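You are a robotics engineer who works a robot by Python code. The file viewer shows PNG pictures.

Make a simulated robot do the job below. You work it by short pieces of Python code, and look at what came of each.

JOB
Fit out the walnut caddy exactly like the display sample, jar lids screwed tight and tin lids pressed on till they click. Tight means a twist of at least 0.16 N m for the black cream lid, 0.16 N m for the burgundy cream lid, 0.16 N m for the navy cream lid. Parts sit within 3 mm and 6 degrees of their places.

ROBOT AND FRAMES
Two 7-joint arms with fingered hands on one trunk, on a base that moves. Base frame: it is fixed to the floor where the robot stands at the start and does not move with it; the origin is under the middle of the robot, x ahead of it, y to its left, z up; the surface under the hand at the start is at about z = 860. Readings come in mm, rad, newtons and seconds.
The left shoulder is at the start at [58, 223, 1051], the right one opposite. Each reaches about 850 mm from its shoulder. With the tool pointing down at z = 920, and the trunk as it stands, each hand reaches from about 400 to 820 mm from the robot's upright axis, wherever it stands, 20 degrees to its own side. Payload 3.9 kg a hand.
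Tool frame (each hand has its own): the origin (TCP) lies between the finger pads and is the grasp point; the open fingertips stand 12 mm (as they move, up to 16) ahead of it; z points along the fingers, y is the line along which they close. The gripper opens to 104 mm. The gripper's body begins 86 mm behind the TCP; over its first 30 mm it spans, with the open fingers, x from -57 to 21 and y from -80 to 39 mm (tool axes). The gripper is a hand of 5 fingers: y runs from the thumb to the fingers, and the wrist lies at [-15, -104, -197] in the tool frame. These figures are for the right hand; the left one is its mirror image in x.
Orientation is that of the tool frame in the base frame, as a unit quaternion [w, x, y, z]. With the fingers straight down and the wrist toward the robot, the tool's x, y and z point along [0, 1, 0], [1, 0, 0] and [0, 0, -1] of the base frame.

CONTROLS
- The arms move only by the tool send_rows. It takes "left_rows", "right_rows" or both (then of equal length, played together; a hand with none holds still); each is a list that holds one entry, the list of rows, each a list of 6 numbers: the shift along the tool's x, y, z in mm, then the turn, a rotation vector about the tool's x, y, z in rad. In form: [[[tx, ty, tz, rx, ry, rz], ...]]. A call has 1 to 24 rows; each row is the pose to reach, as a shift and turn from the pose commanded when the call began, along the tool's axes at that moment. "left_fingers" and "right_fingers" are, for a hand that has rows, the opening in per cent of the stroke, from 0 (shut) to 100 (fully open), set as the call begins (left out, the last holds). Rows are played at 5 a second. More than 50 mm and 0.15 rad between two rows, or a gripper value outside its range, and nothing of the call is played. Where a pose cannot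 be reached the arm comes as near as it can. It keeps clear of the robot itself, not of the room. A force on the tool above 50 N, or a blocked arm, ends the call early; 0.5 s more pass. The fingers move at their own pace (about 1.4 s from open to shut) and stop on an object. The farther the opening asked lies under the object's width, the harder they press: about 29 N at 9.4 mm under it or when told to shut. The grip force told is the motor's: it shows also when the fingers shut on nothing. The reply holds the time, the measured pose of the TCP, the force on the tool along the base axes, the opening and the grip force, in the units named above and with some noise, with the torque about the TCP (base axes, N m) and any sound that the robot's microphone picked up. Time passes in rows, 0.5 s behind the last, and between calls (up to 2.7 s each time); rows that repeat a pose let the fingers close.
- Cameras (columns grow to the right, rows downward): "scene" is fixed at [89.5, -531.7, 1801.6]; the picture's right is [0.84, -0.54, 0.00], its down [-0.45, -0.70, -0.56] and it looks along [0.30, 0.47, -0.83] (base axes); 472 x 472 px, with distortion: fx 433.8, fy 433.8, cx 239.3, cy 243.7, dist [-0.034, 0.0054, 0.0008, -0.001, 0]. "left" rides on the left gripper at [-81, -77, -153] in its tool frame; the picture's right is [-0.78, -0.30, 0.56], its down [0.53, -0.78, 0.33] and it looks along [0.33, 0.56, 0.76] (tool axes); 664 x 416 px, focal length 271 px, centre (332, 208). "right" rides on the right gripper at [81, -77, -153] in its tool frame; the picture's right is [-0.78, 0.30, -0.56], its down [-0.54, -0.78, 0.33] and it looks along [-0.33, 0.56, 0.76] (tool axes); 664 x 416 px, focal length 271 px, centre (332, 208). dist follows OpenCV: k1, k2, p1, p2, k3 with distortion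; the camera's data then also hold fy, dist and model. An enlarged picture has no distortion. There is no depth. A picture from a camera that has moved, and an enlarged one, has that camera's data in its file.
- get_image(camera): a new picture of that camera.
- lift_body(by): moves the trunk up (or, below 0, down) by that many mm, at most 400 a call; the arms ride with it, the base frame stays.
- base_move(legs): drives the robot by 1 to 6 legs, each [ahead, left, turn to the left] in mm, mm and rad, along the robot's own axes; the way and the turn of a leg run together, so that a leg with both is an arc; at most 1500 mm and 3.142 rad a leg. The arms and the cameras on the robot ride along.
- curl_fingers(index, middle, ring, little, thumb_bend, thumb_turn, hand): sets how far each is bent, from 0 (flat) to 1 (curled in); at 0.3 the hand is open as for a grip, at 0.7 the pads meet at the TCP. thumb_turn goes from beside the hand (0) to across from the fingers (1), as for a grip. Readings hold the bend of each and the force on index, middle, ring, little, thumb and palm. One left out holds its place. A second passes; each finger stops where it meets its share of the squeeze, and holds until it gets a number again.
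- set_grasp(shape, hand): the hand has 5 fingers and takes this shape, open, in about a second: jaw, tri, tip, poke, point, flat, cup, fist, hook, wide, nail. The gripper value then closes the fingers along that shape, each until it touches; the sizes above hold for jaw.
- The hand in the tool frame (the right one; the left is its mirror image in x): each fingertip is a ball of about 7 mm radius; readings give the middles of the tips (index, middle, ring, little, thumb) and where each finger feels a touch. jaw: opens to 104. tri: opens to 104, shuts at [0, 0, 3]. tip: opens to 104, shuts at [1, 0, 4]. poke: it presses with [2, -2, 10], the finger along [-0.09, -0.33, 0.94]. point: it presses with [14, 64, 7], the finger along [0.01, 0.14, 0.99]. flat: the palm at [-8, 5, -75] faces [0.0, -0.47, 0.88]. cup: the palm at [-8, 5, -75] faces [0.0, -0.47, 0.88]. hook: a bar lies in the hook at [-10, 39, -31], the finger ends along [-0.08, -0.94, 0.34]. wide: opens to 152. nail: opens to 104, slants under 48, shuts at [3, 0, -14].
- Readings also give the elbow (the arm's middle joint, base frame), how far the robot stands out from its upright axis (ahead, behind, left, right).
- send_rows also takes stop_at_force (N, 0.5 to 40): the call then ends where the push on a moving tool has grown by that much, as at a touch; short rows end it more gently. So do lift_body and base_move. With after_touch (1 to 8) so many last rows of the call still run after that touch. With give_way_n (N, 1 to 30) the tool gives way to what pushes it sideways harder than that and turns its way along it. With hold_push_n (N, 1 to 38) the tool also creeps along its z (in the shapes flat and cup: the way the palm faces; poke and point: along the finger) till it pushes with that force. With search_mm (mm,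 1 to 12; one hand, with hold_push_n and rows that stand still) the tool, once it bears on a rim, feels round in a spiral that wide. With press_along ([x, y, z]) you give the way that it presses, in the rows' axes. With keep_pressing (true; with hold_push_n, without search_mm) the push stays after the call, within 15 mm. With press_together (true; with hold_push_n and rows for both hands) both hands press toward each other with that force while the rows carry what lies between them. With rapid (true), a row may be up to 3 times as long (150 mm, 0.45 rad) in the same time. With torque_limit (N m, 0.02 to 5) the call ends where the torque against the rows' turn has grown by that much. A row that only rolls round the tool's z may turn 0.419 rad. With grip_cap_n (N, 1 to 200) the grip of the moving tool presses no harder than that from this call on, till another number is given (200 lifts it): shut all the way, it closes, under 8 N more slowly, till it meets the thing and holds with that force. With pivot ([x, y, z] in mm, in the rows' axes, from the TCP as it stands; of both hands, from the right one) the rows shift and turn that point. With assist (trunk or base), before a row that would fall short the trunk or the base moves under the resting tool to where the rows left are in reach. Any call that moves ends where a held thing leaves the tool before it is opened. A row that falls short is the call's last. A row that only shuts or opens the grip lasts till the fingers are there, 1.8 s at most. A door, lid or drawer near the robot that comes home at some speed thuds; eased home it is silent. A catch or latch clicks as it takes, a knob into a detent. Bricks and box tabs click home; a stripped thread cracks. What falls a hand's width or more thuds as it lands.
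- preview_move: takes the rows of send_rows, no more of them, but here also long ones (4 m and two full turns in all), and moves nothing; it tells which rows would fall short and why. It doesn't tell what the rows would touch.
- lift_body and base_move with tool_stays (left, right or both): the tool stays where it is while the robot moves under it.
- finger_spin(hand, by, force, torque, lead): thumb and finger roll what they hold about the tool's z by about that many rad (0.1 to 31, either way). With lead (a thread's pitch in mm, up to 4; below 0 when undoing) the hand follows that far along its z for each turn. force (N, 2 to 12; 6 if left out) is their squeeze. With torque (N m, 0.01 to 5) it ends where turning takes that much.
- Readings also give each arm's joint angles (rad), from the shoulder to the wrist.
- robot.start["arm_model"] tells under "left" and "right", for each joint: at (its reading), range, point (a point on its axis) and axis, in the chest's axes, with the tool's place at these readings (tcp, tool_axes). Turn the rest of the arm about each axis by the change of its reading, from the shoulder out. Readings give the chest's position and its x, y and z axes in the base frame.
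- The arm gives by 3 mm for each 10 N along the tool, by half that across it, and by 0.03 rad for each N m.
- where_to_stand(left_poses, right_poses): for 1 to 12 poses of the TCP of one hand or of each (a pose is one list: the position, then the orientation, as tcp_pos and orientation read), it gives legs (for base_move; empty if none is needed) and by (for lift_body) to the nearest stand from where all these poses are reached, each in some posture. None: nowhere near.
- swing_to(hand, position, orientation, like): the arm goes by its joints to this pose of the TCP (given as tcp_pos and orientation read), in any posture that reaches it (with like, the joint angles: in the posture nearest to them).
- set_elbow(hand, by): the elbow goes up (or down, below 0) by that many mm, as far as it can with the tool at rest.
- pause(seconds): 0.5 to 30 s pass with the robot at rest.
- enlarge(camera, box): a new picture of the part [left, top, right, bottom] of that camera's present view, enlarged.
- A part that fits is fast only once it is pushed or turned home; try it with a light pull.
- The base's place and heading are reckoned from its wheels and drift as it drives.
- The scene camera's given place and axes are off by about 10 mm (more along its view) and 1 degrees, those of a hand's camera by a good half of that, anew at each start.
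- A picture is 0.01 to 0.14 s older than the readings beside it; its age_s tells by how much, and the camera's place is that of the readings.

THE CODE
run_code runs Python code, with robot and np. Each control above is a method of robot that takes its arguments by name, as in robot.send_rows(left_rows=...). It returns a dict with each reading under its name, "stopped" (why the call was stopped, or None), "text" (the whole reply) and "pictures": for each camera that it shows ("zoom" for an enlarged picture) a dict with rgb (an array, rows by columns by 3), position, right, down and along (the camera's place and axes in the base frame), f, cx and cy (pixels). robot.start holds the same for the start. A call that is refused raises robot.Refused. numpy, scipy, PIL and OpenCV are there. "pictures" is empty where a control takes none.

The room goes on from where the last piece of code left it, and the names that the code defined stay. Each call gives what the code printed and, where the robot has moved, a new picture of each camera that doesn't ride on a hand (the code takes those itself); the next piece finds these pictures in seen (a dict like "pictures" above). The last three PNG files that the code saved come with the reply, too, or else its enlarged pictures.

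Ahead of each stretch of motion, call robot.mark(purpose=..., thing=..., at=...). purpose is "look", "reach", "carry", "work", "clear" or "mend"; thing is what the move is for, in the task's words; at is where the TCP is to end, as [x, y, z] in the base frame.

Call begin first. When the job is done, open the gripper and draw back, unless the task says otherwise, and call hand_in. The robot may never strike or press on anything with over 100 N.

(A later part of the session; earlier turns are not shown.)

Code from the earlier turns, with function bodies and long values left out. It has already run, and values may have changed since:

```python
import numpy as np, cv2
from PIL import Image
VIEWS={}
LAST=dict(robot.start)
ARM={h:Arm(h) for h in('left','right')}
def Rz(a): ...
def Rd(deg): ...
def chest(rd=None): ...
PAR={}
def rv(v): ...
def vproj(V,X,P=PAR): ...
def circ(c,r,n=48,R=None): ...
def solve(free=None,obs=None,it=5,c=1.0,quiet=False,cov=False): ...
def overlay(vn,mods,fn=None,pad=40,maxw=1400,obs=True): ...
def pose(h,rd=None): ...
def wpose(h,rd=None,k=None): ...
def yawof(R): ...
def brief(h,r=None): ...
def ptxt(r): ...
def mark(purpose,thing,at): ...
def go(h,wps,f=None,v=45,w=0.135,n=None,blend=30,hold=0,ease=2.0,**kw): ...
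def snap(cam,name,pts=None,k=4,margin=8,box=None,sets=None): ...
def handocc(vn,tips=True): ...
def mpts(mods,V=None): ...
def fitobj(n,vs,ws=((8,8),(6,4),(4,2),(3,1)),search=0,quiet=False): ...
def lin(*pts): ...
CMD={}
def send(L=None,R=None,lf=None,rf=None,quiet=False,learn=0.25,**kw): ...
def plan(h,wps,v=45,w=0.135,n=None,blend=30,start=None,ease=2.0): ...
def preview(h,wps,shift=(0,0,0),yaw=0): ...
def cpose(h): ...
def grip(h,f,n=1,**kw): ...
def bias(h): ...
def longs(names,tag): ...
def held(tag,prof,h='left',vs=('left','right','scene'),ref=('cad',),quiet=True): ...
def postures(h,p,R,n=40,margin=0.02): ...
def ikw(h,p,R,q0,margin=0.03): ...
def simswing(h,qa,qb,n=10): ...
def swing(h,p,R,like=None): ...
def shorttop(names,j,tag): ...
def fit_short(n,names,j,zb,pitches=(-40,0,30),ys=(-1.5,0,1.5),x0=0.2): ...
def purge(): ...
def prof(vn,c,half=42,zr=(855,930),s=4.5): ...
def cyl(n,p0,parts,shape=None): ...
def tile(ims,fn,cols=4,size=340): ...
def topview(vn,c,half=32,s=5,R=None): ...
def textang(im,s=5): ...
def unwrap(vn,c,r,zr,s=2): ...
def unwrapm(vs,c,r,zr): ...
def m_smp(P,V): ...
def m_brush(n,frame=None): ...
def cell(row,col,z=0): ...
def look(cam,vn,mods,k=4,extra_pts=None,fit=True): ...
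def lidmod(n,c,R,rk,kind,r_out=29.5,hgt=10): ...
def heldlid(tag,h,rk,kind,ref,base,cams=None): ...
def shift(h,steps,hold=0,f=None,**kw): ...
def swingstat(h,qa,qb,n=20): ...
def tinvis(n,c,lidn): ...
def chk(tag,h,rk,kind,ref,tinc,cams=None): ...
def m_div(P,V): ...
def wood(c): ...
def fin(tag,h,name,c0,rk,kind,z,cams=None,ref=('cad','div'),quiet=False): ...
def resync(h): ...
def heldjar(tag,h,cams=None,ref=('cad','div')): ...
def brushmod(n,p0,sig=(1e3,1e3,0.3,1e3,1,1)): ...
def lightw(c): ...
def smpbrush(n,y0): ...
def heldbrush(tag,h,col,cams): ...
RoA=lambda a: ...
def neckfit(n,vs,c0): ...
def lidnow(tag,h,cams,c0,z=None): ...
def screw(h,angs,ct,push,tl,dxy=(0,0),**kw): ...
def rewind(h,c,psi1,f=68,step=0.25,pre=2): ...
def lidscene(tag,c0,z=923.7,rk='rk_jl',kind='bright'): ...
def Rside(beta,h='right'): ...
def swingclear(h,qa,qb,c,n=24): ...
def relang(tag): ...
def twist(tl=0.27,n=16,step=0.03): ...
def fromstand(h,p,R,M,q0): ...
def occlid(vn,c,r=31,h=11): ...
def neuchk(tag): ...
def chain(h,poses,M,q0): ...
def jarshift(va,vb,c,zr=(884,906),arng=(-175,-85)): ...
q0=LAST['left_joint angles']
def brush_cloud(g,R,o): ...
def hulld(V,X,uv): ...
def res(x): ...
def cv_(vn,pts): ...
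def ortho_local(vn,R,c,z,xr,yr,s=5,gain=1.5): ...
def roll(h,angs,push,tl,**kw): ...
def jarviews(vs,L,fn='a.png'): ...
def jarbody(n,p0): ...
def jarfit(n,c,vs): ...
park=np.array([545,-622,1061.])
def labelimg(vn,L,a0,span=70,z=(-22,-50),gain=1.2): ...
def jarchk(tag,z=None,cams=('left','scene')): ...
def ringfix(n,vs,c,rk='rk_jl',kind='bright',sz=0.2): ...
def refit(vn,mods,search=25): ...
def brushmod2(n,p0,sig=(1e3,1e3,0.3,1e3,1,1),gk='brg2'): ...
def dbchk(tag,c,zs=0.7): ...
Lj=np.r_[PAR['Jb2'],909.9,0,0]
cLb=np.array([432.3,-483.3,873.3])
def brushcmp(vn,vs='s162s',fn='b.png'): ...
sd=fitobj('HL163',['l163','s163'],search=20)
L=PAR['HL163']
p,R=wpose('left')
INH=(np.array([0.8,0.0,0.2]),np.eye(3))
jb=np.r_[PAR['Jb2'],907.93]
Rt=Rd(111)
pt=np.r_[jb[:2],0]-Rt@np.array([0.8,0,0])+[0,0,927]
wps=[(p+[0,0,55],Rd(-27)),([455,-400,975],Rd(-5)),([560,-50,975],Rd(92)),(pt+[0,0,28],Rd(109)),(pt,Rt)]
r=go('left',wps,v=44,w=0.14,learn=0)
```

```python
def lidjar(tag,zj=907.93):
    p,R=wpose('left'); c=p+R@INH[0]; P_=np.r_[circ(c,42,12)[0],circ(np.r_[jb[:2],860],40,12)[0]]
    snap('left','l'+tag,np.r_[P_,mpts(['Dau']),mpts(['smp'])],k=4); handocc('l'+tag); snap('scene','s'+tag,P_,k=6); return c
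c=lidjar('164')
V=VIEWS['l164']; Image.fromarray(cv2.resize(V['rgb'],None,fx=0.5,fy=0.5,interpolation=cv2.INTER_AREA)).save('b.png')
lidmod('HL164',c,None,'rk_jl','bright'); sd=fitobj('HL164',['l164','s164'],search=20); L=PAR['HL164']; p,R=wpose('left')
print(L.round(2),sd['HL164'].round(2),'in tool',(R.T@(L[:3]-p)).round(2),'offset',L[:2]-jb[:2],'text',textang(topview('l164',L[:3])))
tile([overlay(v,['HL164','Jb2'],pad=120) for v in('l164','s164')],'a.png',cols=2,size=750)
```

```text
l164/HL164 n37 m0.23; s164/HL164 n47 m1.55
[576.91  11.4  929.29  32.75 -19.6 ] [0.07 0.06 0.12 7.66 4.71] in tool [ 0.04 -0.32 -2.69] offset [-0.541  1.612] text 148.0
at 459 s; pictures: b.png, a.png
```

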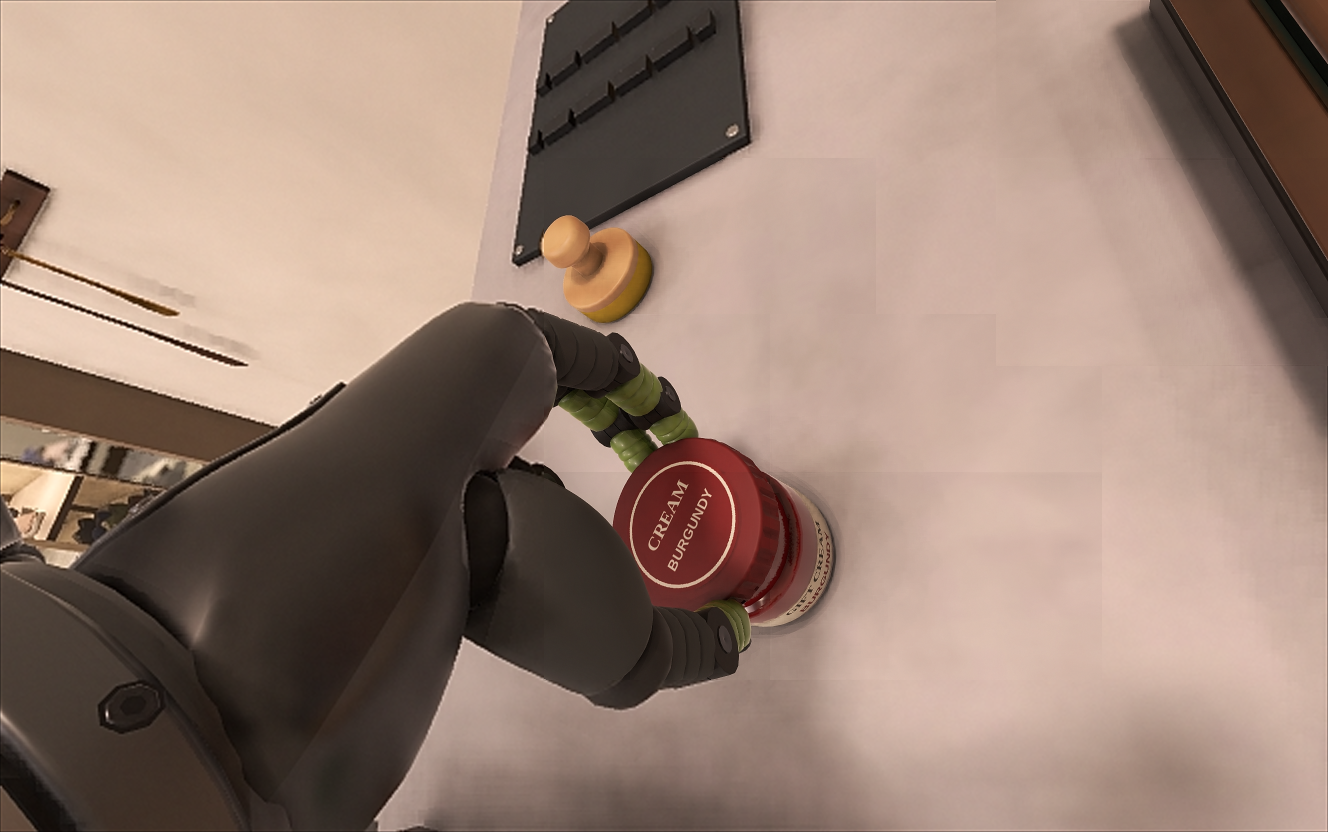

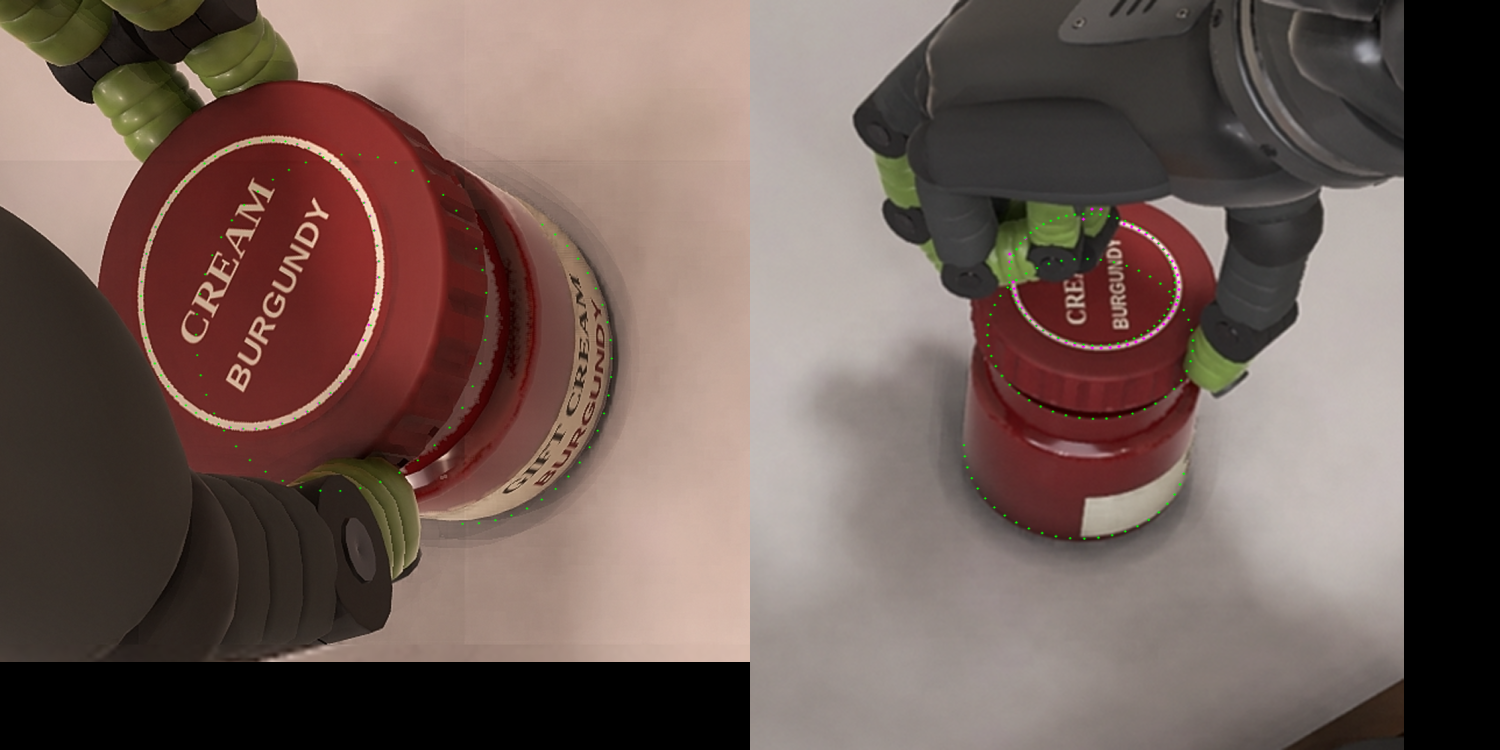

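```python
def lidfit(tag,c):
    vn='l'+tag; V=VIEWS[vn]
    m=V['occ'].astype(np.uint8); hull=cv2.convexHull(vproj(V,np.r_[circ(c,32,40)[0],circ(c-[0,0,14],32,40)[0]]).astype(np.int32)); keepocc=V['occ'].copy(); cv2.fillPoly(m,[hull],1); V['occ']=m>0
    refit(vn,['Dau','smp','Jb2'],search=15); V['occ']=keepocc
    n='HL'+tag; lidmod(n,c,None,'rk_jl','bright'); pr=[(vn,n),('s'+tag,n)]
    fitobj(n,[vn,'s'+tag],search=20,quiet=True); sd=solve(free=[n,'v_'+vn],obs=pr+[(vn,m_) for m_ in('Dau','smp','Jb2')],it=5,c=1)
    L=PAR[n]; p,R=wpose('left'); Rj=rv([L[3]/1000,L[4]/1000,0])
    print(PAR['v_'+vn].round(1),L.round(2),sd[n].round(2),'in tool',(R.T@(L[:3]-p)).round(2),'offset top',(L[:2]-jb[:2]).round(2),'mouth',((L[:3]-13*Rj[:,2])-jb).round(2),'text',textang(topview(vn,L[:3])))
    return L
L=lidfit('164',c)
Image.fromarray(labelimg('l164',np.r_[jb[:2],909.9,0,0],-20)).save('b.png')
Image.fromarray(overlay('l164',['HL164','Jb2','Dau','smp'],pad=20)).save('a.png')
```

```text
l164 [ 0.2 -1.4  0.3  0.4  1.4 -0.4] ['Dau n58 m0.51', 'smp n12 m0.63', 'Jb2 n24 m0.83']
l164/HL164 n37 m0.31; s164/HL164 n48 m0.21; l164/Dau n58 m0.53; l164/smp n12 m1.18; l164/Jb2 n24 m1.00
[ 0.2 -2.  -0.   2.2  1.7 -1.1] [576.85   9.83 929.63   8.96 -13.58] [0.08 0.1  0.12 7.04 4.42] in tool [ 0.66 -1.76 -3.03] offset top [-0.6   0.04] mouth [-0.42  0.16  8.7 ] text 148.0
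at 459 s; pictures: b.png, a.png
```

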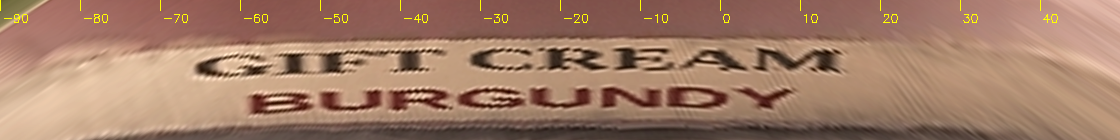

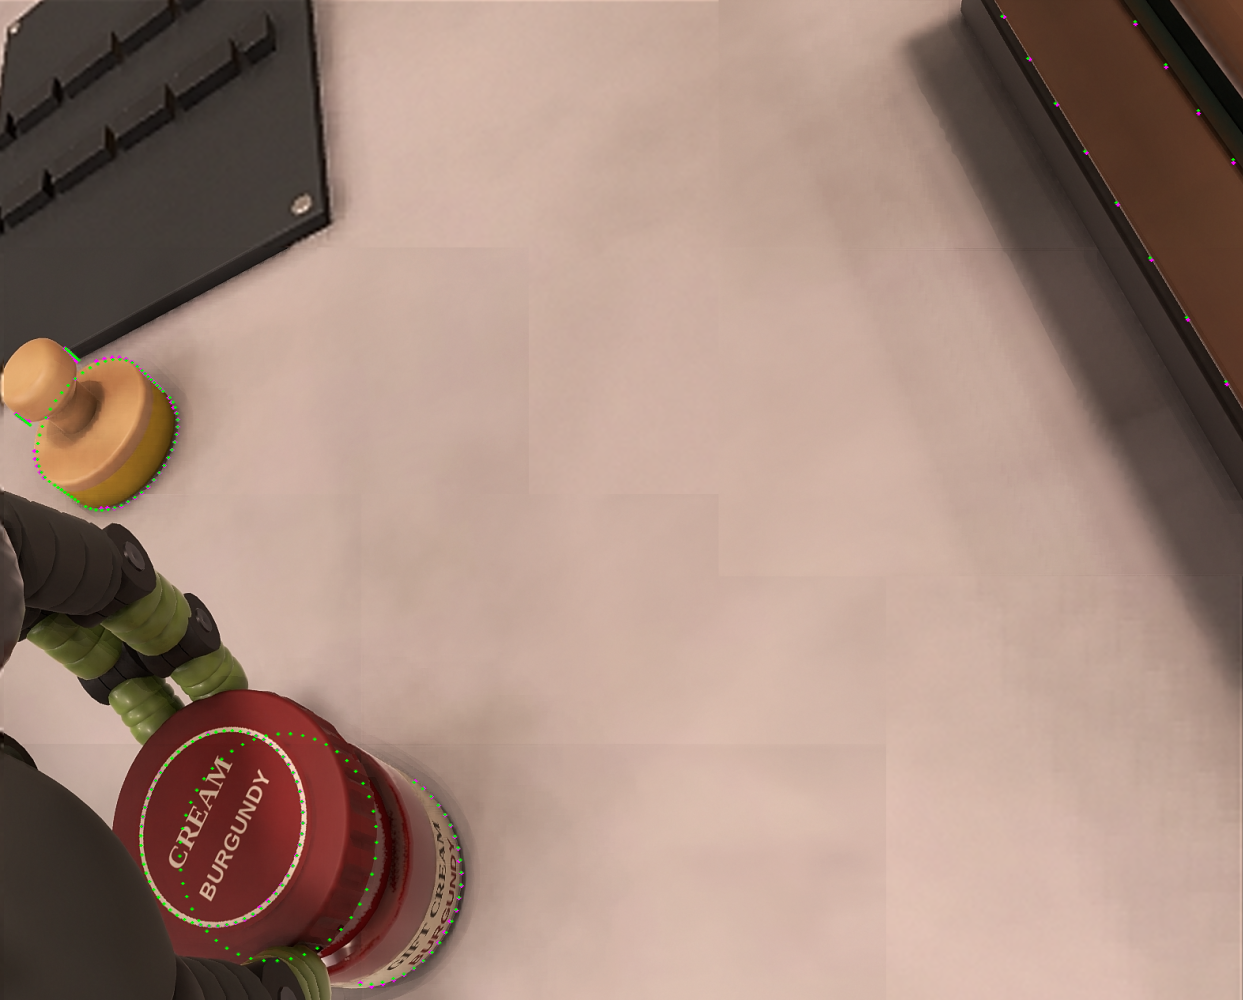

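```python
INH=(np.array([0.6,-1.0,-2.6]),np.eye(3))
r=shift('left',lin(([0.3,-0.1,-4],1),([0.3,-0.1,-7],1),([0.3,-0.1,-17],4)),stop_at_force=3)
c=lidjar('165'); L=lidfit('165',c)
tile([overlay(v,['HL165','Jb2'],pad=120) for v in('l165','s165')],'a.png',cols=2,size=750)
```

```text
STOPPED: stopped in row 6 (left hand): the force on the tool changed by as much as was asked; the commanded pose now lies on the row's line, as far along as the tool got
  | left_touch: [[-8.3, 27.1, 3.6], [7.3, 28.1, 3.3], -, -, [2.3, -29.9, 1.7]]
  | stopped in row 6 (left hand): the force on the tool changed by as much as was asked; the commanded pose now lies on the row's line, as far along as the tool got
left t=461.4 p=[577.73  10.72 912.2 ] yaw=111.27 tilt=[ 4.3 -1.2] F=[0.2, 1.7, 0.4] M=[0.0, 0.01, -0.03] w=50.5 gf=13.0 ff=[6.3, 7.3, 0.1, 0.0, 12.6, 0.1] q=[2.3, 0.6, -2.29, 1.51, 1.85, -1.87, 2.79]
   rows 6 meas-cmd [-0.77  0.74  2.2 ] [ 4.3 -1.2  4.6]
l165 [-0.1  0.7  0.7 -0.4 -1.4 -0.8] ['Dau n64 m1.39', 'smp n6 m0.03', 'Jb2 n22 m0.47']
l165/HL165 n42 m0.33; s165/HL165 n48 m0.24; l165/Dau n64 m1.39; l165/smp n6 m0.35; l165/Jb2 n22 m0.72
[-0.1  0.2  0.4  1.1 -1.4 -1.3] [577.05   9.25 915.98   6.43   6.69] [0.07 0.1  0.12 5.97 4.36] in tool [ 1.16 -1.11 -3.78] offset top [-0.41 -0.54] mouth [-0.49 -0.46 -4.95] text 146.5
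at 461 s; pictures: scene, a.png
```

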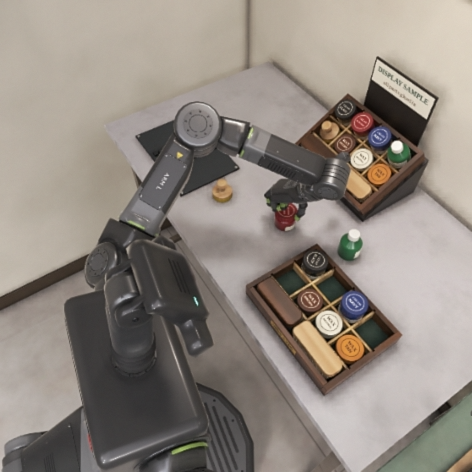

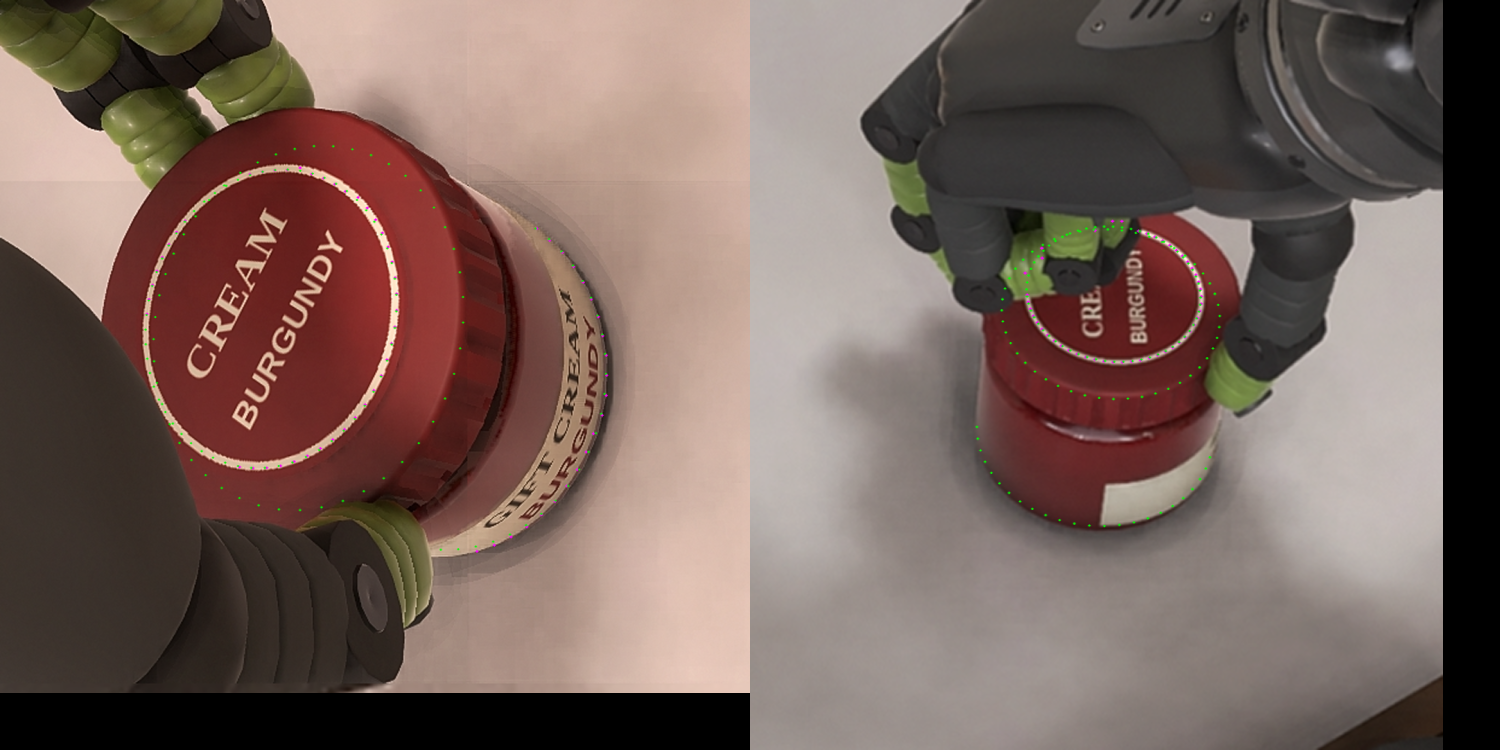

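```python
mark('work','burgundy cream lid',[577.5,10,908])
st=np.array([0.06,0.11,0.16,0.2]+[0.248]*18+[0.16,0.08]); angs=np.cumsum(st); print(np.degrees(angs[-1]),len(angs))
try:
    r=roll('left',angs,7,0.14,pivot=[0.8,-0.8,0.0]); used='pivot'
except robot.Refused as e:
    print('refused',e); r=roll('left',angs,7,0.14); used='plain'
print(used, r['text'][:500])
```

```text
299.88610997147305 24
  | left_touch: [[-8.2, 26.4, 3.4], [9.0, 27.0, 3.4], -, -, [0.7, -31.2, 2.0]]
left t=466.8 p=[576.03   9.73 908.6 ] yaw=171.79 tilt=[-1.5 -1.3] F=[0.0, -0.2, 5.9] M=[0.03, 0.1, 0.03] w=49.7 gf=12.9 ff=[5.7, 7.4, 0.0, 0.0, 12.8, 0.1] q=[2.07, 0.65, -2.06, 1.12, 2.21, -2.04, -2.68]
pivot time: 466.8
left_tcp_pos: [575.6, 12.6, 908.6]
left_orientation: [0.0, -0.656, 0.755, -0.001]
left_force: [0.0, -0.2, 5.9]
left_ft_torque: [0.03, 0.1, 0.03]
left_gripper_width: 49.7
left_finger_force: 12.9
left_shape: tri
left_bend: [0.52, 0.52, 1.0, 1.0, 0.51, 1.0]
left_finger forces: [5.7, 7.4, 0.0, 0.0, 12.8, 0.1]
left_fingertips: [[-9.0, 31.1, 4.2], [8.9, 31.4, 3.2], [24.8, -4.1, -64.5], [36.9, -5.3, -71.3], [0.4, -34.8, 2.6]]
left_touch: [[-8.2, 26.4, 3.4], [9.0, 27.0, 3.4], -, -, [0.7, -31
at 467 s; pictures: scene
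```

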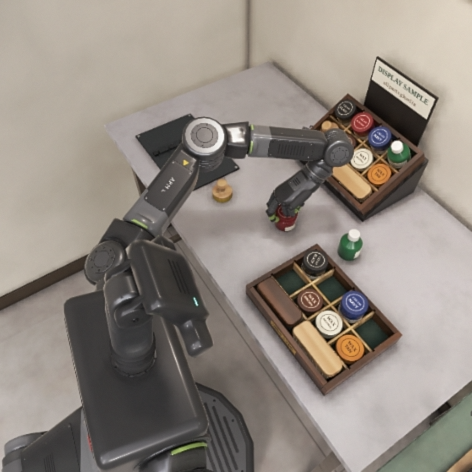

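```python
pc,Rn=CMD['left']; Ro=Rn@rv([0,0,-angs[-1]]); pv=np.array([0.8,-0.8,0]); CMD['left']=(pc+Ro@pv-Rn@pv,Rn); print(pose('left')[0]-CMD['left'][0])
c=lidjar('166'); L=lidfit('166',c)
tile([overlay(v,['HL166','Jb2'],pad=120) for v in('l166','s166')],'a.png',cols=2,size=750)
Image.fromarray(np.concatenate([labelimg('s161',Lj,-90,z=(-15,-52)),labelimg('s166',np.r_[L[:2],909.9,0,0],-90,z=(-15,-52))],0)).save('b.png')
q0=np.array(LAST['left_joint angles'])
for cVt in([554,-296,1047],[548,-270,1035],[545,-250,1030]):
    q=q0.copy(); out=[]
    for t in np.linspace(0,1,8)[1:]: q,e=ikw('left',np.array([576,10,980.])*(1-t)+t*np.array(cVt),Rd(-188+t*98),q)
    for ps in(-90,-110,-130,-145,-155): q,e=ikw('left',cVt,Rd(ps),q); out.append((ps,q.round(2).tolist(),round(e,4)))
    print(cVt); [print('  ',o_) for o_ in out]
```

```text
[-0.543 -0.622  1.77 ]
l166 [ 0.1 -0.8 -0.4  1.8 -1.4  3.5] ['Dau n62 m0.54', 'Jb2 n23 m1.11']
l166/HL166 n36 m0.33; s166/HL166 n30 m0.44; l166/Dau n62 m0.61; l166/Jb2 n23 m0.99
[ 0.9 -1.4 -0.3  3.1  0.7  3.3] [577.42   9.07 912.17  -5.7  -21.77] [0.1  0.09 0.14 7.81 7.17] in tool [ 0.46 -1.48 -3.57] offset top [-0.03 -0.72] mouth [ 0.25 -0.8  -8.76] text 28.5
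Traceback (most recent call last):
  File "code289", line 4, in <module>
    Image.fromarray(np.concatenate([labelimg('s161',Lj,-90,z=(-15,-52)),labelimg('s166',np.r_[L[:2],909.9,0,0],-90,z=(-15,-52))],0)).save('b.png')
                                    ~~~~~~~~^^^^^^^^^^^^^^^^^^^^^^^^^^^
  File "code266", line 4, in labelimg
    im=np.clip(cv2.remap(V['rgb'],uv[...,0],uv[...,1],cv2.INTER_CUBIC).astype(float)*gain,0,255).astype(np.uint8)
                         ~^^^^^^^
KeyError: 'rgb'
at 467 s; pictures: a.png
```

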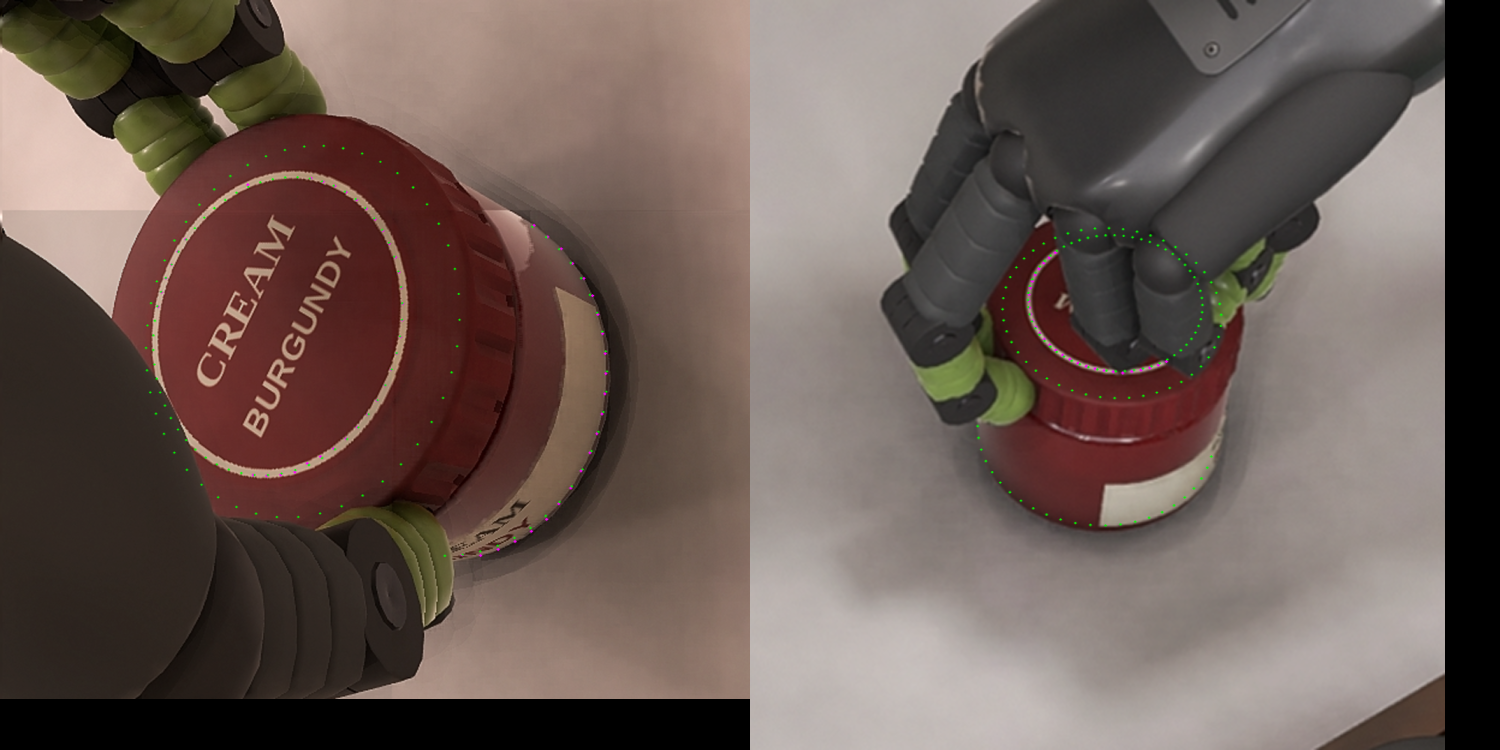

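```python
q0=np.array(LAST['left_joint angles'])
for cVt,beta in(([554,-296,1047],58),([548,-270,1035],60),([545,-250,1030],62)):
    q=q0.copy(); out=[]
    for t in np.linspace(0,1,8)[1:]: q,e=ikw('left',np.array([576,10,980.])*(1-t)+t*np.array(cVt),Rd(-188+t*98),q)
    for ps in(-90,-110,-130,-145,-155): q,e=ikw('left',cVt,Rd(ps),q); out.append((ps,q.round(2).tolist(),round(e,4)))
    print(cVt); [print('  ',o_) for o_ in out]
    q,e=ikw('right',np.array(cVt)-[0,0,31.5],Rside(beta),np.array([1.95,0.63,-2.03,2.2,2.86,1.03,0.44])); c_,Rc=chest(); print('   R',q.round(2),e,(c_+Rc@ARM['right'].fk(q)[2][3]).round(0))
```

```text
[554, -296, 1047]
   (-90, [2.5, 0.33, -2.24, 1.35, 2.83, -0.98, -0.85], np.float64(0.0003))
   (-110, [2.36, 0.29, -2.1, 1.15, 2.83, -1.26, -1.15], np.float64(0.0008))
   (-130, [2.26, 0.18, -2.02, 0.9, 2.82, -1.57, -1.44], np.float64(0.0007))
   (-145, [2.19, 0.07, -1.98, 0.69, 2.79, -1.81, -1.67], np.float64(0.0003))
   (-155, [2.16, -0.03, -1.98, 0.52, 2.77, -1.98, -1.84], np.float64(0.0005))
   R [ 2.26  0.46 -2.38  2.19  2.83  1.11  0.8 ] 0.0009367731901947238 [ 285. -627. 1193.]
[548, -270, 1035]
   (-90, [2.53, 0.4, -2.28, 1.45, 2.83, -0.94, -0.88], np.float64(0.0003))
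   (-110, [2.39, 0.37, -2.14, 1.26, 2.83, -1.22, -1.18], np.float64(0.0008))
   (-130, [2.28, 0.28, -2.05, 1.04, 2.82, -1.51, -1.46], np.float64(0.0006))
   (-145, [2.22, 0.18, -2.01, 0.87, 2.79, -1.73, -1.67], np.float64(0.0002))
   (-155, [2.19, 0.11, -1.99, 0.76, 2.77, -1.88, -1.82], np.float64(0.0))
   R [ 2.04  0.53 -2.15  2.18  2.83  1.08  0.57] 0.0008035697856864244 [ 297. -646. 1132.]
[545, -250, 1030]
   (-90, [2.56, 0.44, -2.31, 1.5, 2.83, -0.93, -0.9], np.float64(0.0002))
   (-110, [2.41, 0.42, -2.17, 1.32, 2.83, -1.21, -1.2], np.float64(0.0007))
   (-130, [2.3, 0.33, -2.08, 1.12, 2.82, -1.5, -1.48], np.float64(0.0005))
   (-145, [2.24, 0.25, -2.03, 0.96, 2.8, -1.71, -1.69], np.float64(0.0002))
   (-155, [2.21, 0.18, -2.01, 0.86, 2.77, -1.84, -1.83], np.float64(0.0))
   R [ 1.91  0.53 -2.03  2.16  2.83  1.05  0.45] 0.00018479445900229614 [ 304. -647. 1099.]
at 467 s; pictures: none, as the robot has not moved
```

```python
p,R=wpose('left'); INH=(np.array([0.6,-1.0,-3.3]),np.eye(3))
cV=np.array([548,-272,1048.]); beta=60
Lw=[(p+[0,0,60],Rd(-184)),([560,-140,1020],Rd(-135)),(cV-[0,0,3.3],Rd(-93))]
Rr=Rside(beta); zb=Rr[:,2]; cb=cV-[0,0,34.5]
Rw=[(cb-zb*195+[45,-30,25],Rr),(cb-zb*80,Rr)]
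print(ptxt(preview('left',Lw))); print(ptxt(preview('right',Rw+[(cb-2*zb,Rr)])))
mark('carry','burgundy cream jar',cV-[0,0,3.3])
sL=plan('left',Lw,v=32,blend=35); sR=plan('right',Rw,v=30,blend=35,n=len(sL)+1); print(len(sL),len(sR))
r=send(L=[CMD['left']]+sL,R=sR,lf=0,rf=72,learn=0,grip_cap_n=20)
```

```text
every row is in reach
every row is in reach
16 17
  | left_touch: [[-8.3, 25.4, 3.3], [8.2, 27.1, 3.4], -, -, [-0.8, -30.3, 2.3]]
left t=471.6 p=[ 549.52 -270.59 1043.1 ] yaw=-92.82 tilt=[ 3.9 -4.1] F=[0.0, 0.4, -1.6] M=[-0.01, -0.02, -0.01] w=48.2 gf=20.0 ff=[8.9, 9.8, 0.0, 0.0, 18.1, 0.0] q=[2.3, 0.5, -1.86, 1.41, 2.43, -1.12, -0.66]
   rows 17 meas-cmd [ 1.52  1.42 -1.6 ] [ 3.9 -4.1  3.1]
right t=471.6 p=[ 505.89 -342.95 1014.  ] yaw=-30.67 tilt=[1360.7 -802.9] F=[0.7, -0.3, 1.0] M=[-0.02, 0.0, -0.01] w=77.9 gf=0.0 ff=[0.0, 0.1, 0.0, 0.0, 0.0, 0.1] q=[1.97, 0.88, -2.06, 2.37, 2.78, 0.95, 0.41]
   rows 17 meas-cmd [-2.1  -1.67  0.5 ] [ 10.2  -0.6 -11.8]
at 472 s; pictures: scene
```

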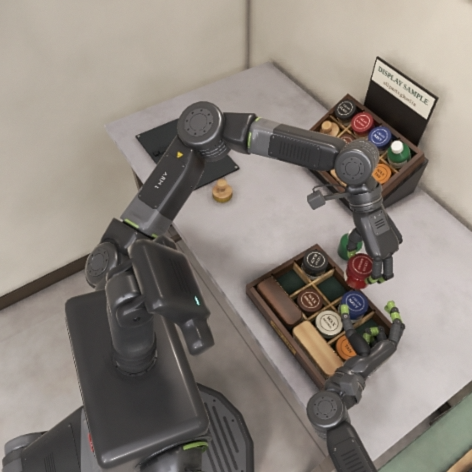

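```python
p,R=wpose('left'); c=p+R@INH[0]; pr_,Rr_=wpose('right')
P_=np.r_[circ(c,40,12)[0],circ(c-[0,0,50],40,12)[0]]
snap('scene','s167',P_,k=6); snap('right','r167',P_,k=4); handocc('r167')
L2=jarfit('JV6',c,['r167','s167']); print(c, Rr_.T@(L2[:3]-[0,0,34.5]-pr_), Rr_.T@(c-[0,0,34.5]-pr_), R.T@(L2[:3]-p))
jarviews(['s167','r167'],L2)
```

```text
r167/JV6 n46 m0.54; r167/JV6b n20 m1.40; s167/JV6 n54 m0.23; s167/JV6b n15 m1.02
JV6 [ 549.55 -271.24 1047.8     2.5   -10.46] [0.08 0.07 0.05 2.21 2.17]
[ 550.159 -269.631 1046.406] [-1.457  0.972 83.936] [-2.872  0.682 85.619] [ 0.075  0.633 -4.707]
at 472 s; pictures: a.png
```

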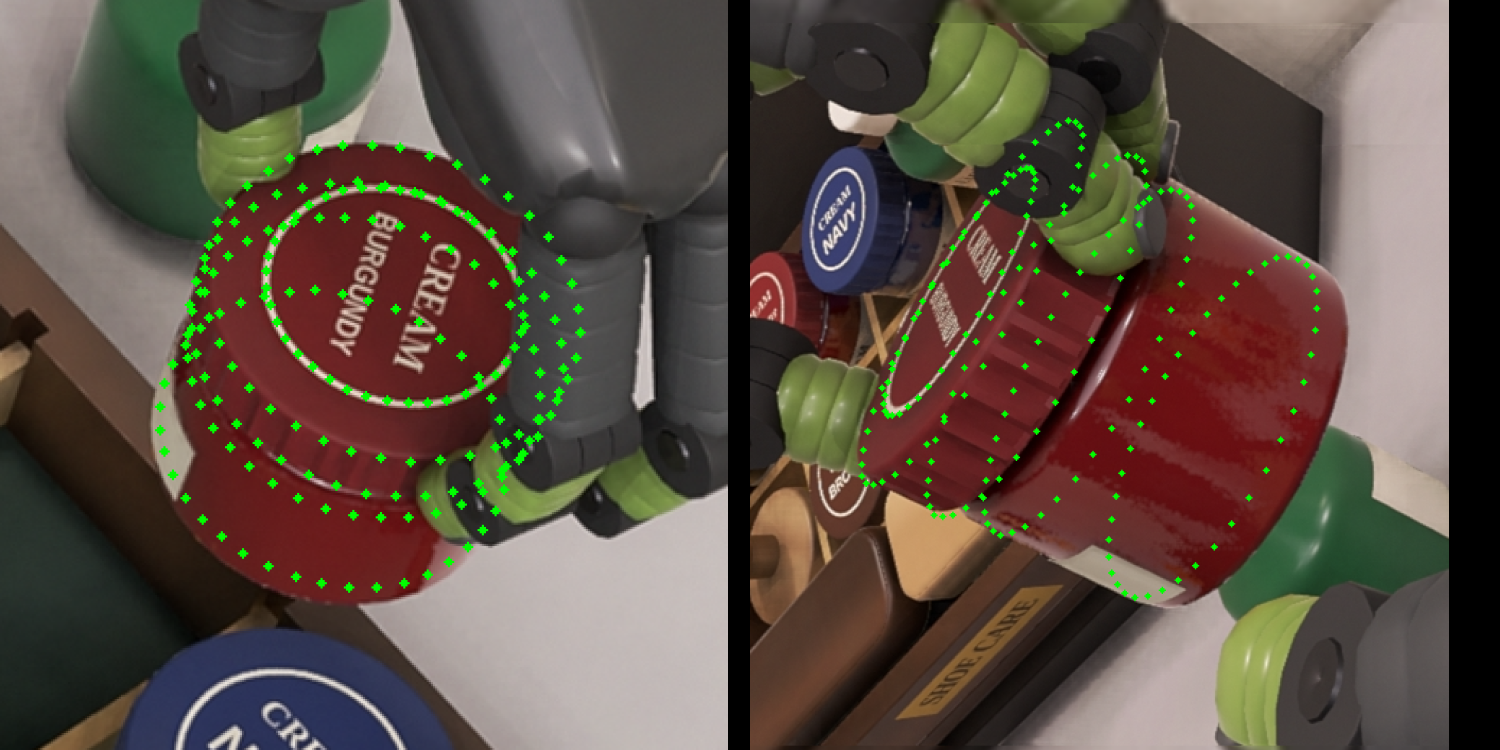

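```python
pc,Rc_=cpose('right'); d=Rr_@np.array([-2.8,0.5,83.0])
mark('reach','burgundy cream jar',pr_+d)
r=go('right',[(pc+d,Rc_)],v=20,learn=0)
pr_,Rr_=wpose('right'); p,R=wpose('left'); c=p+R@INH[0]
snap('right','r168',P_,k=4); handocc('r168'); snap('scene','s168',P_,k=6)
L3=jarfit('JV7',L2[:3],['r168','s168'])
print(Rr_.T@(L3[:3]-[0,0,35]-pr_),Rr_.T@(c-[0,0,35]-pr_))
jarviews(['s168','r168'],L3)
```

```text
| left_touch: [[-7.3, 25.4, 3.1], [7.9, 26.6, 3.2], -, -, [-0.1, -29.3, 1.9]]
right t=473.5 p=[ 551.52 -270.39 1013.6 ] yaw=-30.56 tilt=[1364.1 -800.9] F=[-0.2, -0.6, 0.7] M=[0.0, -0.02, 0.0] w=77.9 gf=0.0 ff=[0.0, 0.0, 0.0, 0.0, 0.0, 0.0] q=[2.13, 0.47, -2.23, 2.18, 2.85, 1.12, 0.67]
   rows 7 meas-cmd [ 0.75 -0.27  2.15] [12.1 -1.2 -9.8]
r168/JV7 n58 m0.64; r168/JV7b n14 m0.55; s168/JV7 n54 m1.24; s168/JV7b n14 m1.65
JV7 [ 551.3  -270.46 1045.97   11.14   -5.64] [0.09 0.07 0.05 1.56 1.6 ]
[-2.629 -0.149 -0.202] [-2.2   -1.588 -0.199]
at 474 s; pictures: scene, a.png
```

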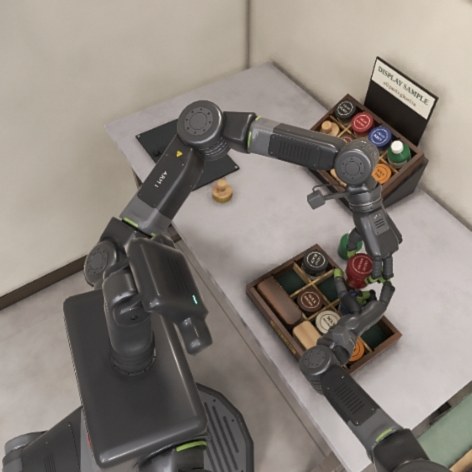

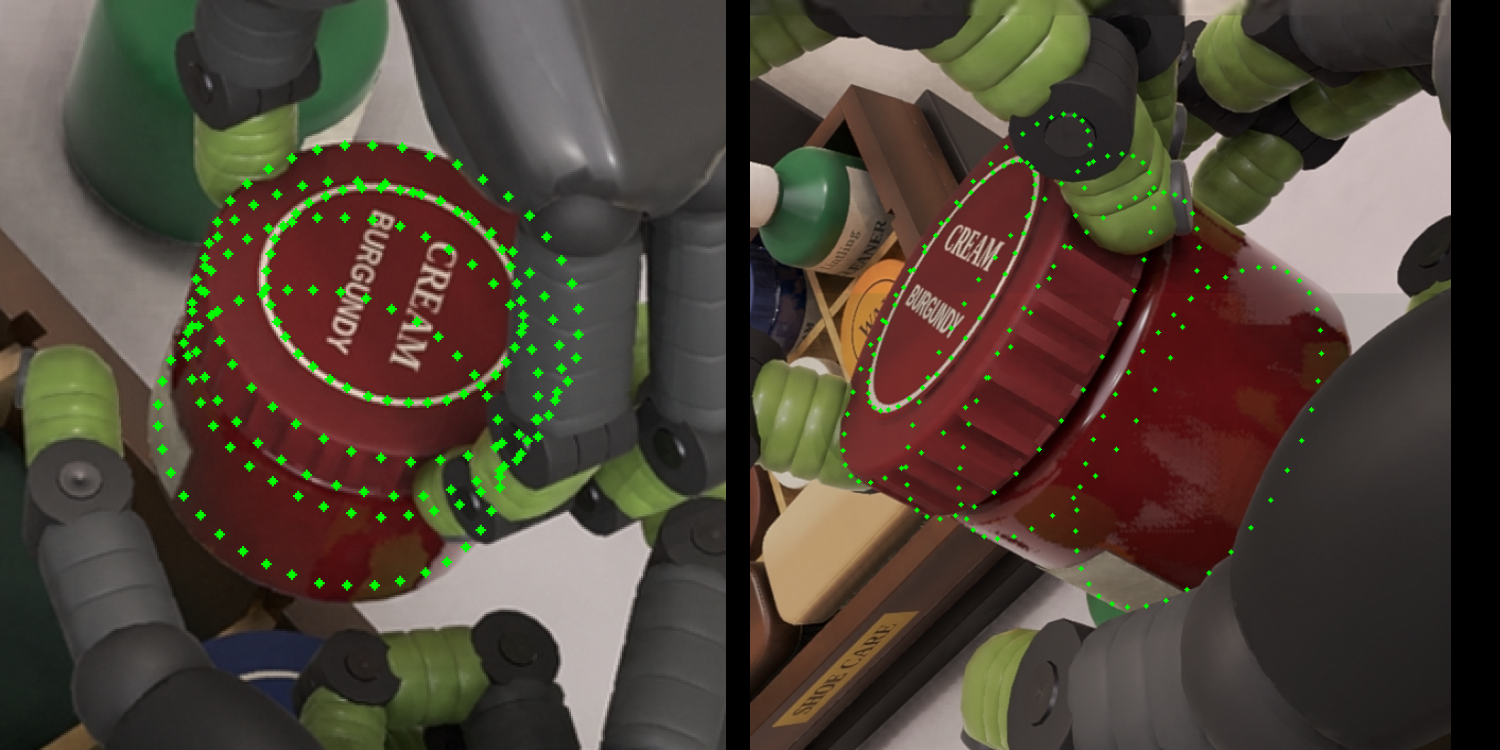

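```python
d=Rr_@np.array([-1.6,-0.2,-1.0])
mark('work','burgundy cream lid',[549.5,-270.6,1042.5])
r=shift('right',lin((d,1)),hold=5,f=0,grip_cap_n=20); brief('left')
if r['right_finger_force']<19 or sum(r['right_finger forces'])<33: r=grip('right',0,2,learn=0); brief('left')
```

```text
| left_mean force: [-0.05, 0.35, -1.39]
  | left_touch: [[-7.7, 26.8, 2.5], [8.4, 28.1, 3.3], -, -, [0.9, -29.4, 1.2]]
  | right_touch: [[8.6, 28.4, 3.1], [-9.0, 28.0, 3.9], -, -, [-0.7, -29.0, 3.0]]
right t=475.2 p=[ 549.62 -270.89 1011.4 ] yaw=-30.67 tilt=[1360.7 -802.9] F=[-0.7, 0.3, 0.1] M=[0.01, -0.03, -0.03] w=54.5 gf=19.5 ff=[1.5, 1.4, 0.0, 0.0, 2.8, 0.0] q=[2.12, 0.47, -2.23, 2.19, 2.85, 1.12, 0.67]
   rows 6 meas-cmd [-0.47 -0.02  1.56] [ 10.2  -0.6 -11.8]
left t=475.2 p=[ 549.22 -270.59 1043.4 ] yaw=-92.82 tilt=[ 1.9 -4. ] F=[-1.0, 0.1, -1.0] M=[-0.03, 0.0, 0.01] w=46.4 gf=19.7 ff=[9.6, 10.0, 0.1, 0.1, 19.2, 0.0] q=[2.29, 0.5, -1.87, 1.42, 2.43, -1.11, -0.66]
  | left_mean force: [-0.91, 0.41, -0.7]
  | left_touch: [[-8.4, 27.0, 3.2], [8.2, 26.7, 3.0], -, -, [0.3, -29.6, 2.2]]
  | right_mean force: [0.79, -0.07, -0.09]
  | right_touch: [[9.1, 26.9, 3.4], [-8.2, 28.2, 3.6], -, -, [-0.1, -30.6, 3.2]]
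right t=476.1 p=[ 549.92 -271.09 1011.3 ] yaw=-30.67 tilt=[1360.7 -802.9] F=[0.8, 0.7, -0.3] M=[-0.02, 0.04, 0.01] w=49.4 gf=19.7 ff=[10.3, 9.9, 0.0, 0.0, 19.0, 0.1] q=[2.12, 0.47, -2.23, 2.18, 2.85, 1.12, 0.67]
   rows 2 meas-cmd [-0.17 -0.22  1.46] [ 10.2  -0.6 -11.8]
left t=476.1 p=[ 548.22 -270.78 1042.8 ] yaw=-92.93 tilt=[ 3.9 -4.1] F=[-1.6, -0.3, -0.8] M=[0.0, -0.01, -0.02] w=46.4 gf=20.2 ff=[9.5, 9.8, 0.1, 0.0, 19.2, 0.0] q=[2.29, 0.5, -1.87, 1.42, 2.43, -1.11, -0.67]
at 476 s; pictures: scene
```

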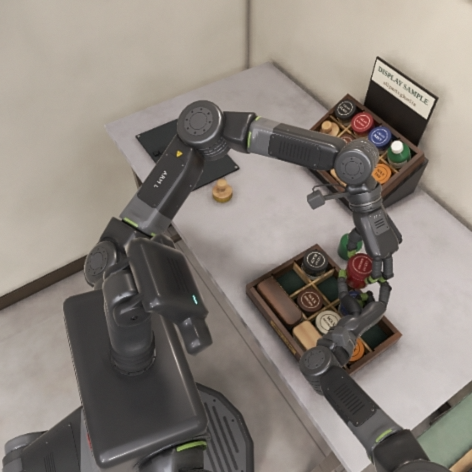

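```python
angs=np.cumsum([0.06,0.11,0.12,0.12,0.11,0.08,0.06,0.045]+[0.03]*16)
pc,Rc_=CMD['left']; cc_=pc+Rc_@INH[0]
s=[(cc_+Rz(-a)@(pc-cc_)-[0,0,min(a,0.9)*4/(2*np.pi)],Rz(-a)@Rc_) for a in angs]
r=send(L=s,learn=0,torque_limit=0.26); brief('right')
if r['stopped']: CMD['left']=pose('left')
print(r['left_ft_torque'],r['right_ft_torque'],[l for l in r['text'].split('\n') if 'sound' in l or 'heard' in l])
```

```text
STOPPED: stopped in row 19 (left hand): the torque grew by the amount asked; the commanded pose is now the measured one
  | left_touch: [[-7.3, 27.5, 2.1], [7.8, 28.8, 2.7], -, -, [1.4, -29.9, 2.8]]
  | right_touch: [[8.9, 28.2, 4.1], [-8.0, 26.4, 3.7], -, -, [0.9, -30.3, 2.9]]
  | stopped in row 19 (left hand): the torque grew by the amount asked; the commanded pose is now the measured one
left t=483.1 p=[ 548.52 -270.88 1042.5 ] yaw=-149.11 tilt=[ 0.7 -2.7] F=[-1.1, 1.3, -2.2] M=[0.01, 0.03, 0.19] w=46.4 gf=20.2 ff=[9.2, 11.3, 0.1, 0.0, 19.2, 0.0] q=[2.06, 0.18, -1.6, 0.82, 2.46, -1.88, -1.58]
   rows 24 meas-cmd [ 1.01 -0.09 -1.63] [  0.5  -2.8 205.8]
right t=483.1 p=[ 551.62 -270.99 1010.8 ] yaw=-31.51 tilt=[1349.2 -821. ] F=[2.1, -0.3, 0.6] M=[0.04, 0.01, -0.17] w=47.5 gf=20.3 ff=[9.9, 11.4, 0.0, 0.0, 19.7, 0.0] q=[2.12, 0.46, -2.23, 2.19, 2.86, 1.14, 0.66]
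[0.01, 0.03, 0.19] [0.04, 0.01, -0.17] []
at 483 s; pictures: scene
```

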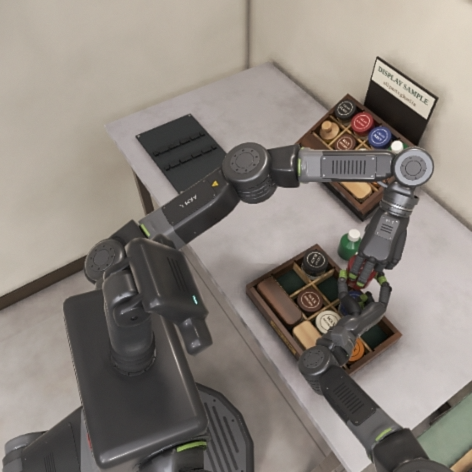

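```python
pc,Rc_=CMD['left']; cc_=pc+Rc_@INH[0]
s=[(cc_+Rz(-a)@(pc-cc_),Rz(-a)@Rc_) for a in (0.02,0.04,0.055,0.055,0.055)]
r=send(L=s,learn=0,torque_limit=0.13); brief('right')
if r['stopped']: CMD['left']=pose('left')
print(r['left_ft_torque'],r['right_ft_torque'],[l for l in r['text'].split('\n') if 'sound' in l or 'heard' in l or 'mean' in l])
```

```text
| left_mean force: [-1.99, 0.38, -2.69]
  | left_touch: [[-8.0, 27.3, 3.1], [8.2, 28.5, 2.9], -, -, [1.2, -29.7, 2.2]]
  | right_mean force: [1.52, -0.35, 0.99]
  | right_touch: [[9.0, 27.1, 3.5], [-7.9, 27.2, 3.6], -, -, [0.8, -29.8, 3.4]]
left t=485.0 p=[ 548.72 -270.98 1042.8 ] yaw=-151.94 tilt=[-5.1  3.1] F=[-2.5, -0.4, -2.7] M=[-0.04, 0.03, 0.31] w=46.5 gf=20.3 ff=[9.3, 11.3, 0.1, 0.1, 19.3, 0.1] q=[2.06, 0.16, -1.59, 0.78, 2.45, -1.92, -1.63]
   rows 5 meas-cmd [ 0.2  -0.16  0.3 ] [-5.8  5.9  5.6]
right t=485.0 p=[ 551.72 -271.19 1010.8 ] yaw=-31.69 tilt=[1348.  -823.2] F=[1.0, -0.3, 1.4] M=[0.01, 0.01, -0.24] w=47.2 gf=20.0 ff=[10.0, 10.4, 0.0, 0.0, 18.9, 0.0] q=[2.12, 0.46, -2.23, 2.19, 2.87, 1.14, 0.66]
[-0.04, 0.03, 0.31] [0.01, 0.01, -0.24] ['left_mean force: [-1.99, 0.38, -2.69]', 'right_mean force: [1.52, -0.35, 0.99]']
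at 485 s; pictures: scene
```

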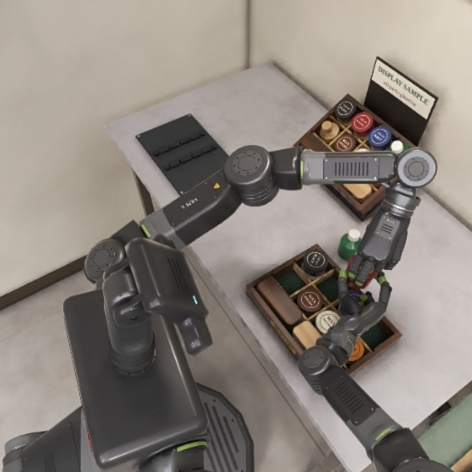

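```python
tgt=cell(0,1)
mark('clear','burgundy cream jar',park)
r=shift('right',lin(([0,0,0],1)),hold=1,f=72); brief('left')
p,R=wpose('left'); c=p+R@INH[0]; pr_,Rr_=wpose('right')
P_=np.r_[circ(c,40,12)[0],circ(c-[0,0,50],40,12)[0]]
snap('left','l169',P_,k=4); handocc('l169')
L=jarfit('JV8',c,['l169']); print('in tool',R.T@(L[:3]-p),'text',textang(topview('l169',L[:3],R=rv([L[3]/1000,L[4]/1000,0]))),'yaw',yawof(R))
Image.fromarray(labelimg('l169',np.r_[L[:3],0,0],70)).save('a.png')
```

```text
| left_mean force: [-0.5, 0.63, -2.01]
  | left_touch: [[-8.1, 26.2, 3.3], [8.3, 26.3, 2.3], -, -, [1.1, -29.4, 2.2]]
right t=486.8 p=[ 551.22 -270.99 1010.6 ] yaw=-31.22 tilt=[1354.4 -813.7] F=[-0.2, -0.2, 0.7] M=[0.02, -0.01, -0.01] w=76.4 gf=0.1 ff=[0.0, 0.1, 0.1, 0.1, 0.1, 0.0] q=[2.12, 0.47, -2.23, 2.19, 2.86, 1.13, 0.66]
   rows 2 meas-cmd [ 1.13 -0.12  0.76] [ 11.9   2.  -21.2]
left t=486.8 p=[ 548.02 -270.98 1042.3 ] yaw=-152.60 tilt=[-2.7 -0.7] F=[-0.9, 0.3, -1.8] M=[0.01, 0.01, 0.02] w=46.2 gf=19.9 ff=[9.5, 10.3, 0.1, 0.0, 18.7, 0.0] q=[2.05, 0.16, -1.59, 0.79, 2.45, -1.93, -1.63]
l169/JV8 n35 m0.38; l169/JV8b n9 m0.59
JV8 [ 548.75 -272.32 1044.52   40.35   30.19] [0.09 0.28 0.46 4.68 4.58]
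in tool [ 1.533 -0.03  -2.212] text 60.5 yaw -152.60357798790344
at 487 s; pictures: scene, a.png
```

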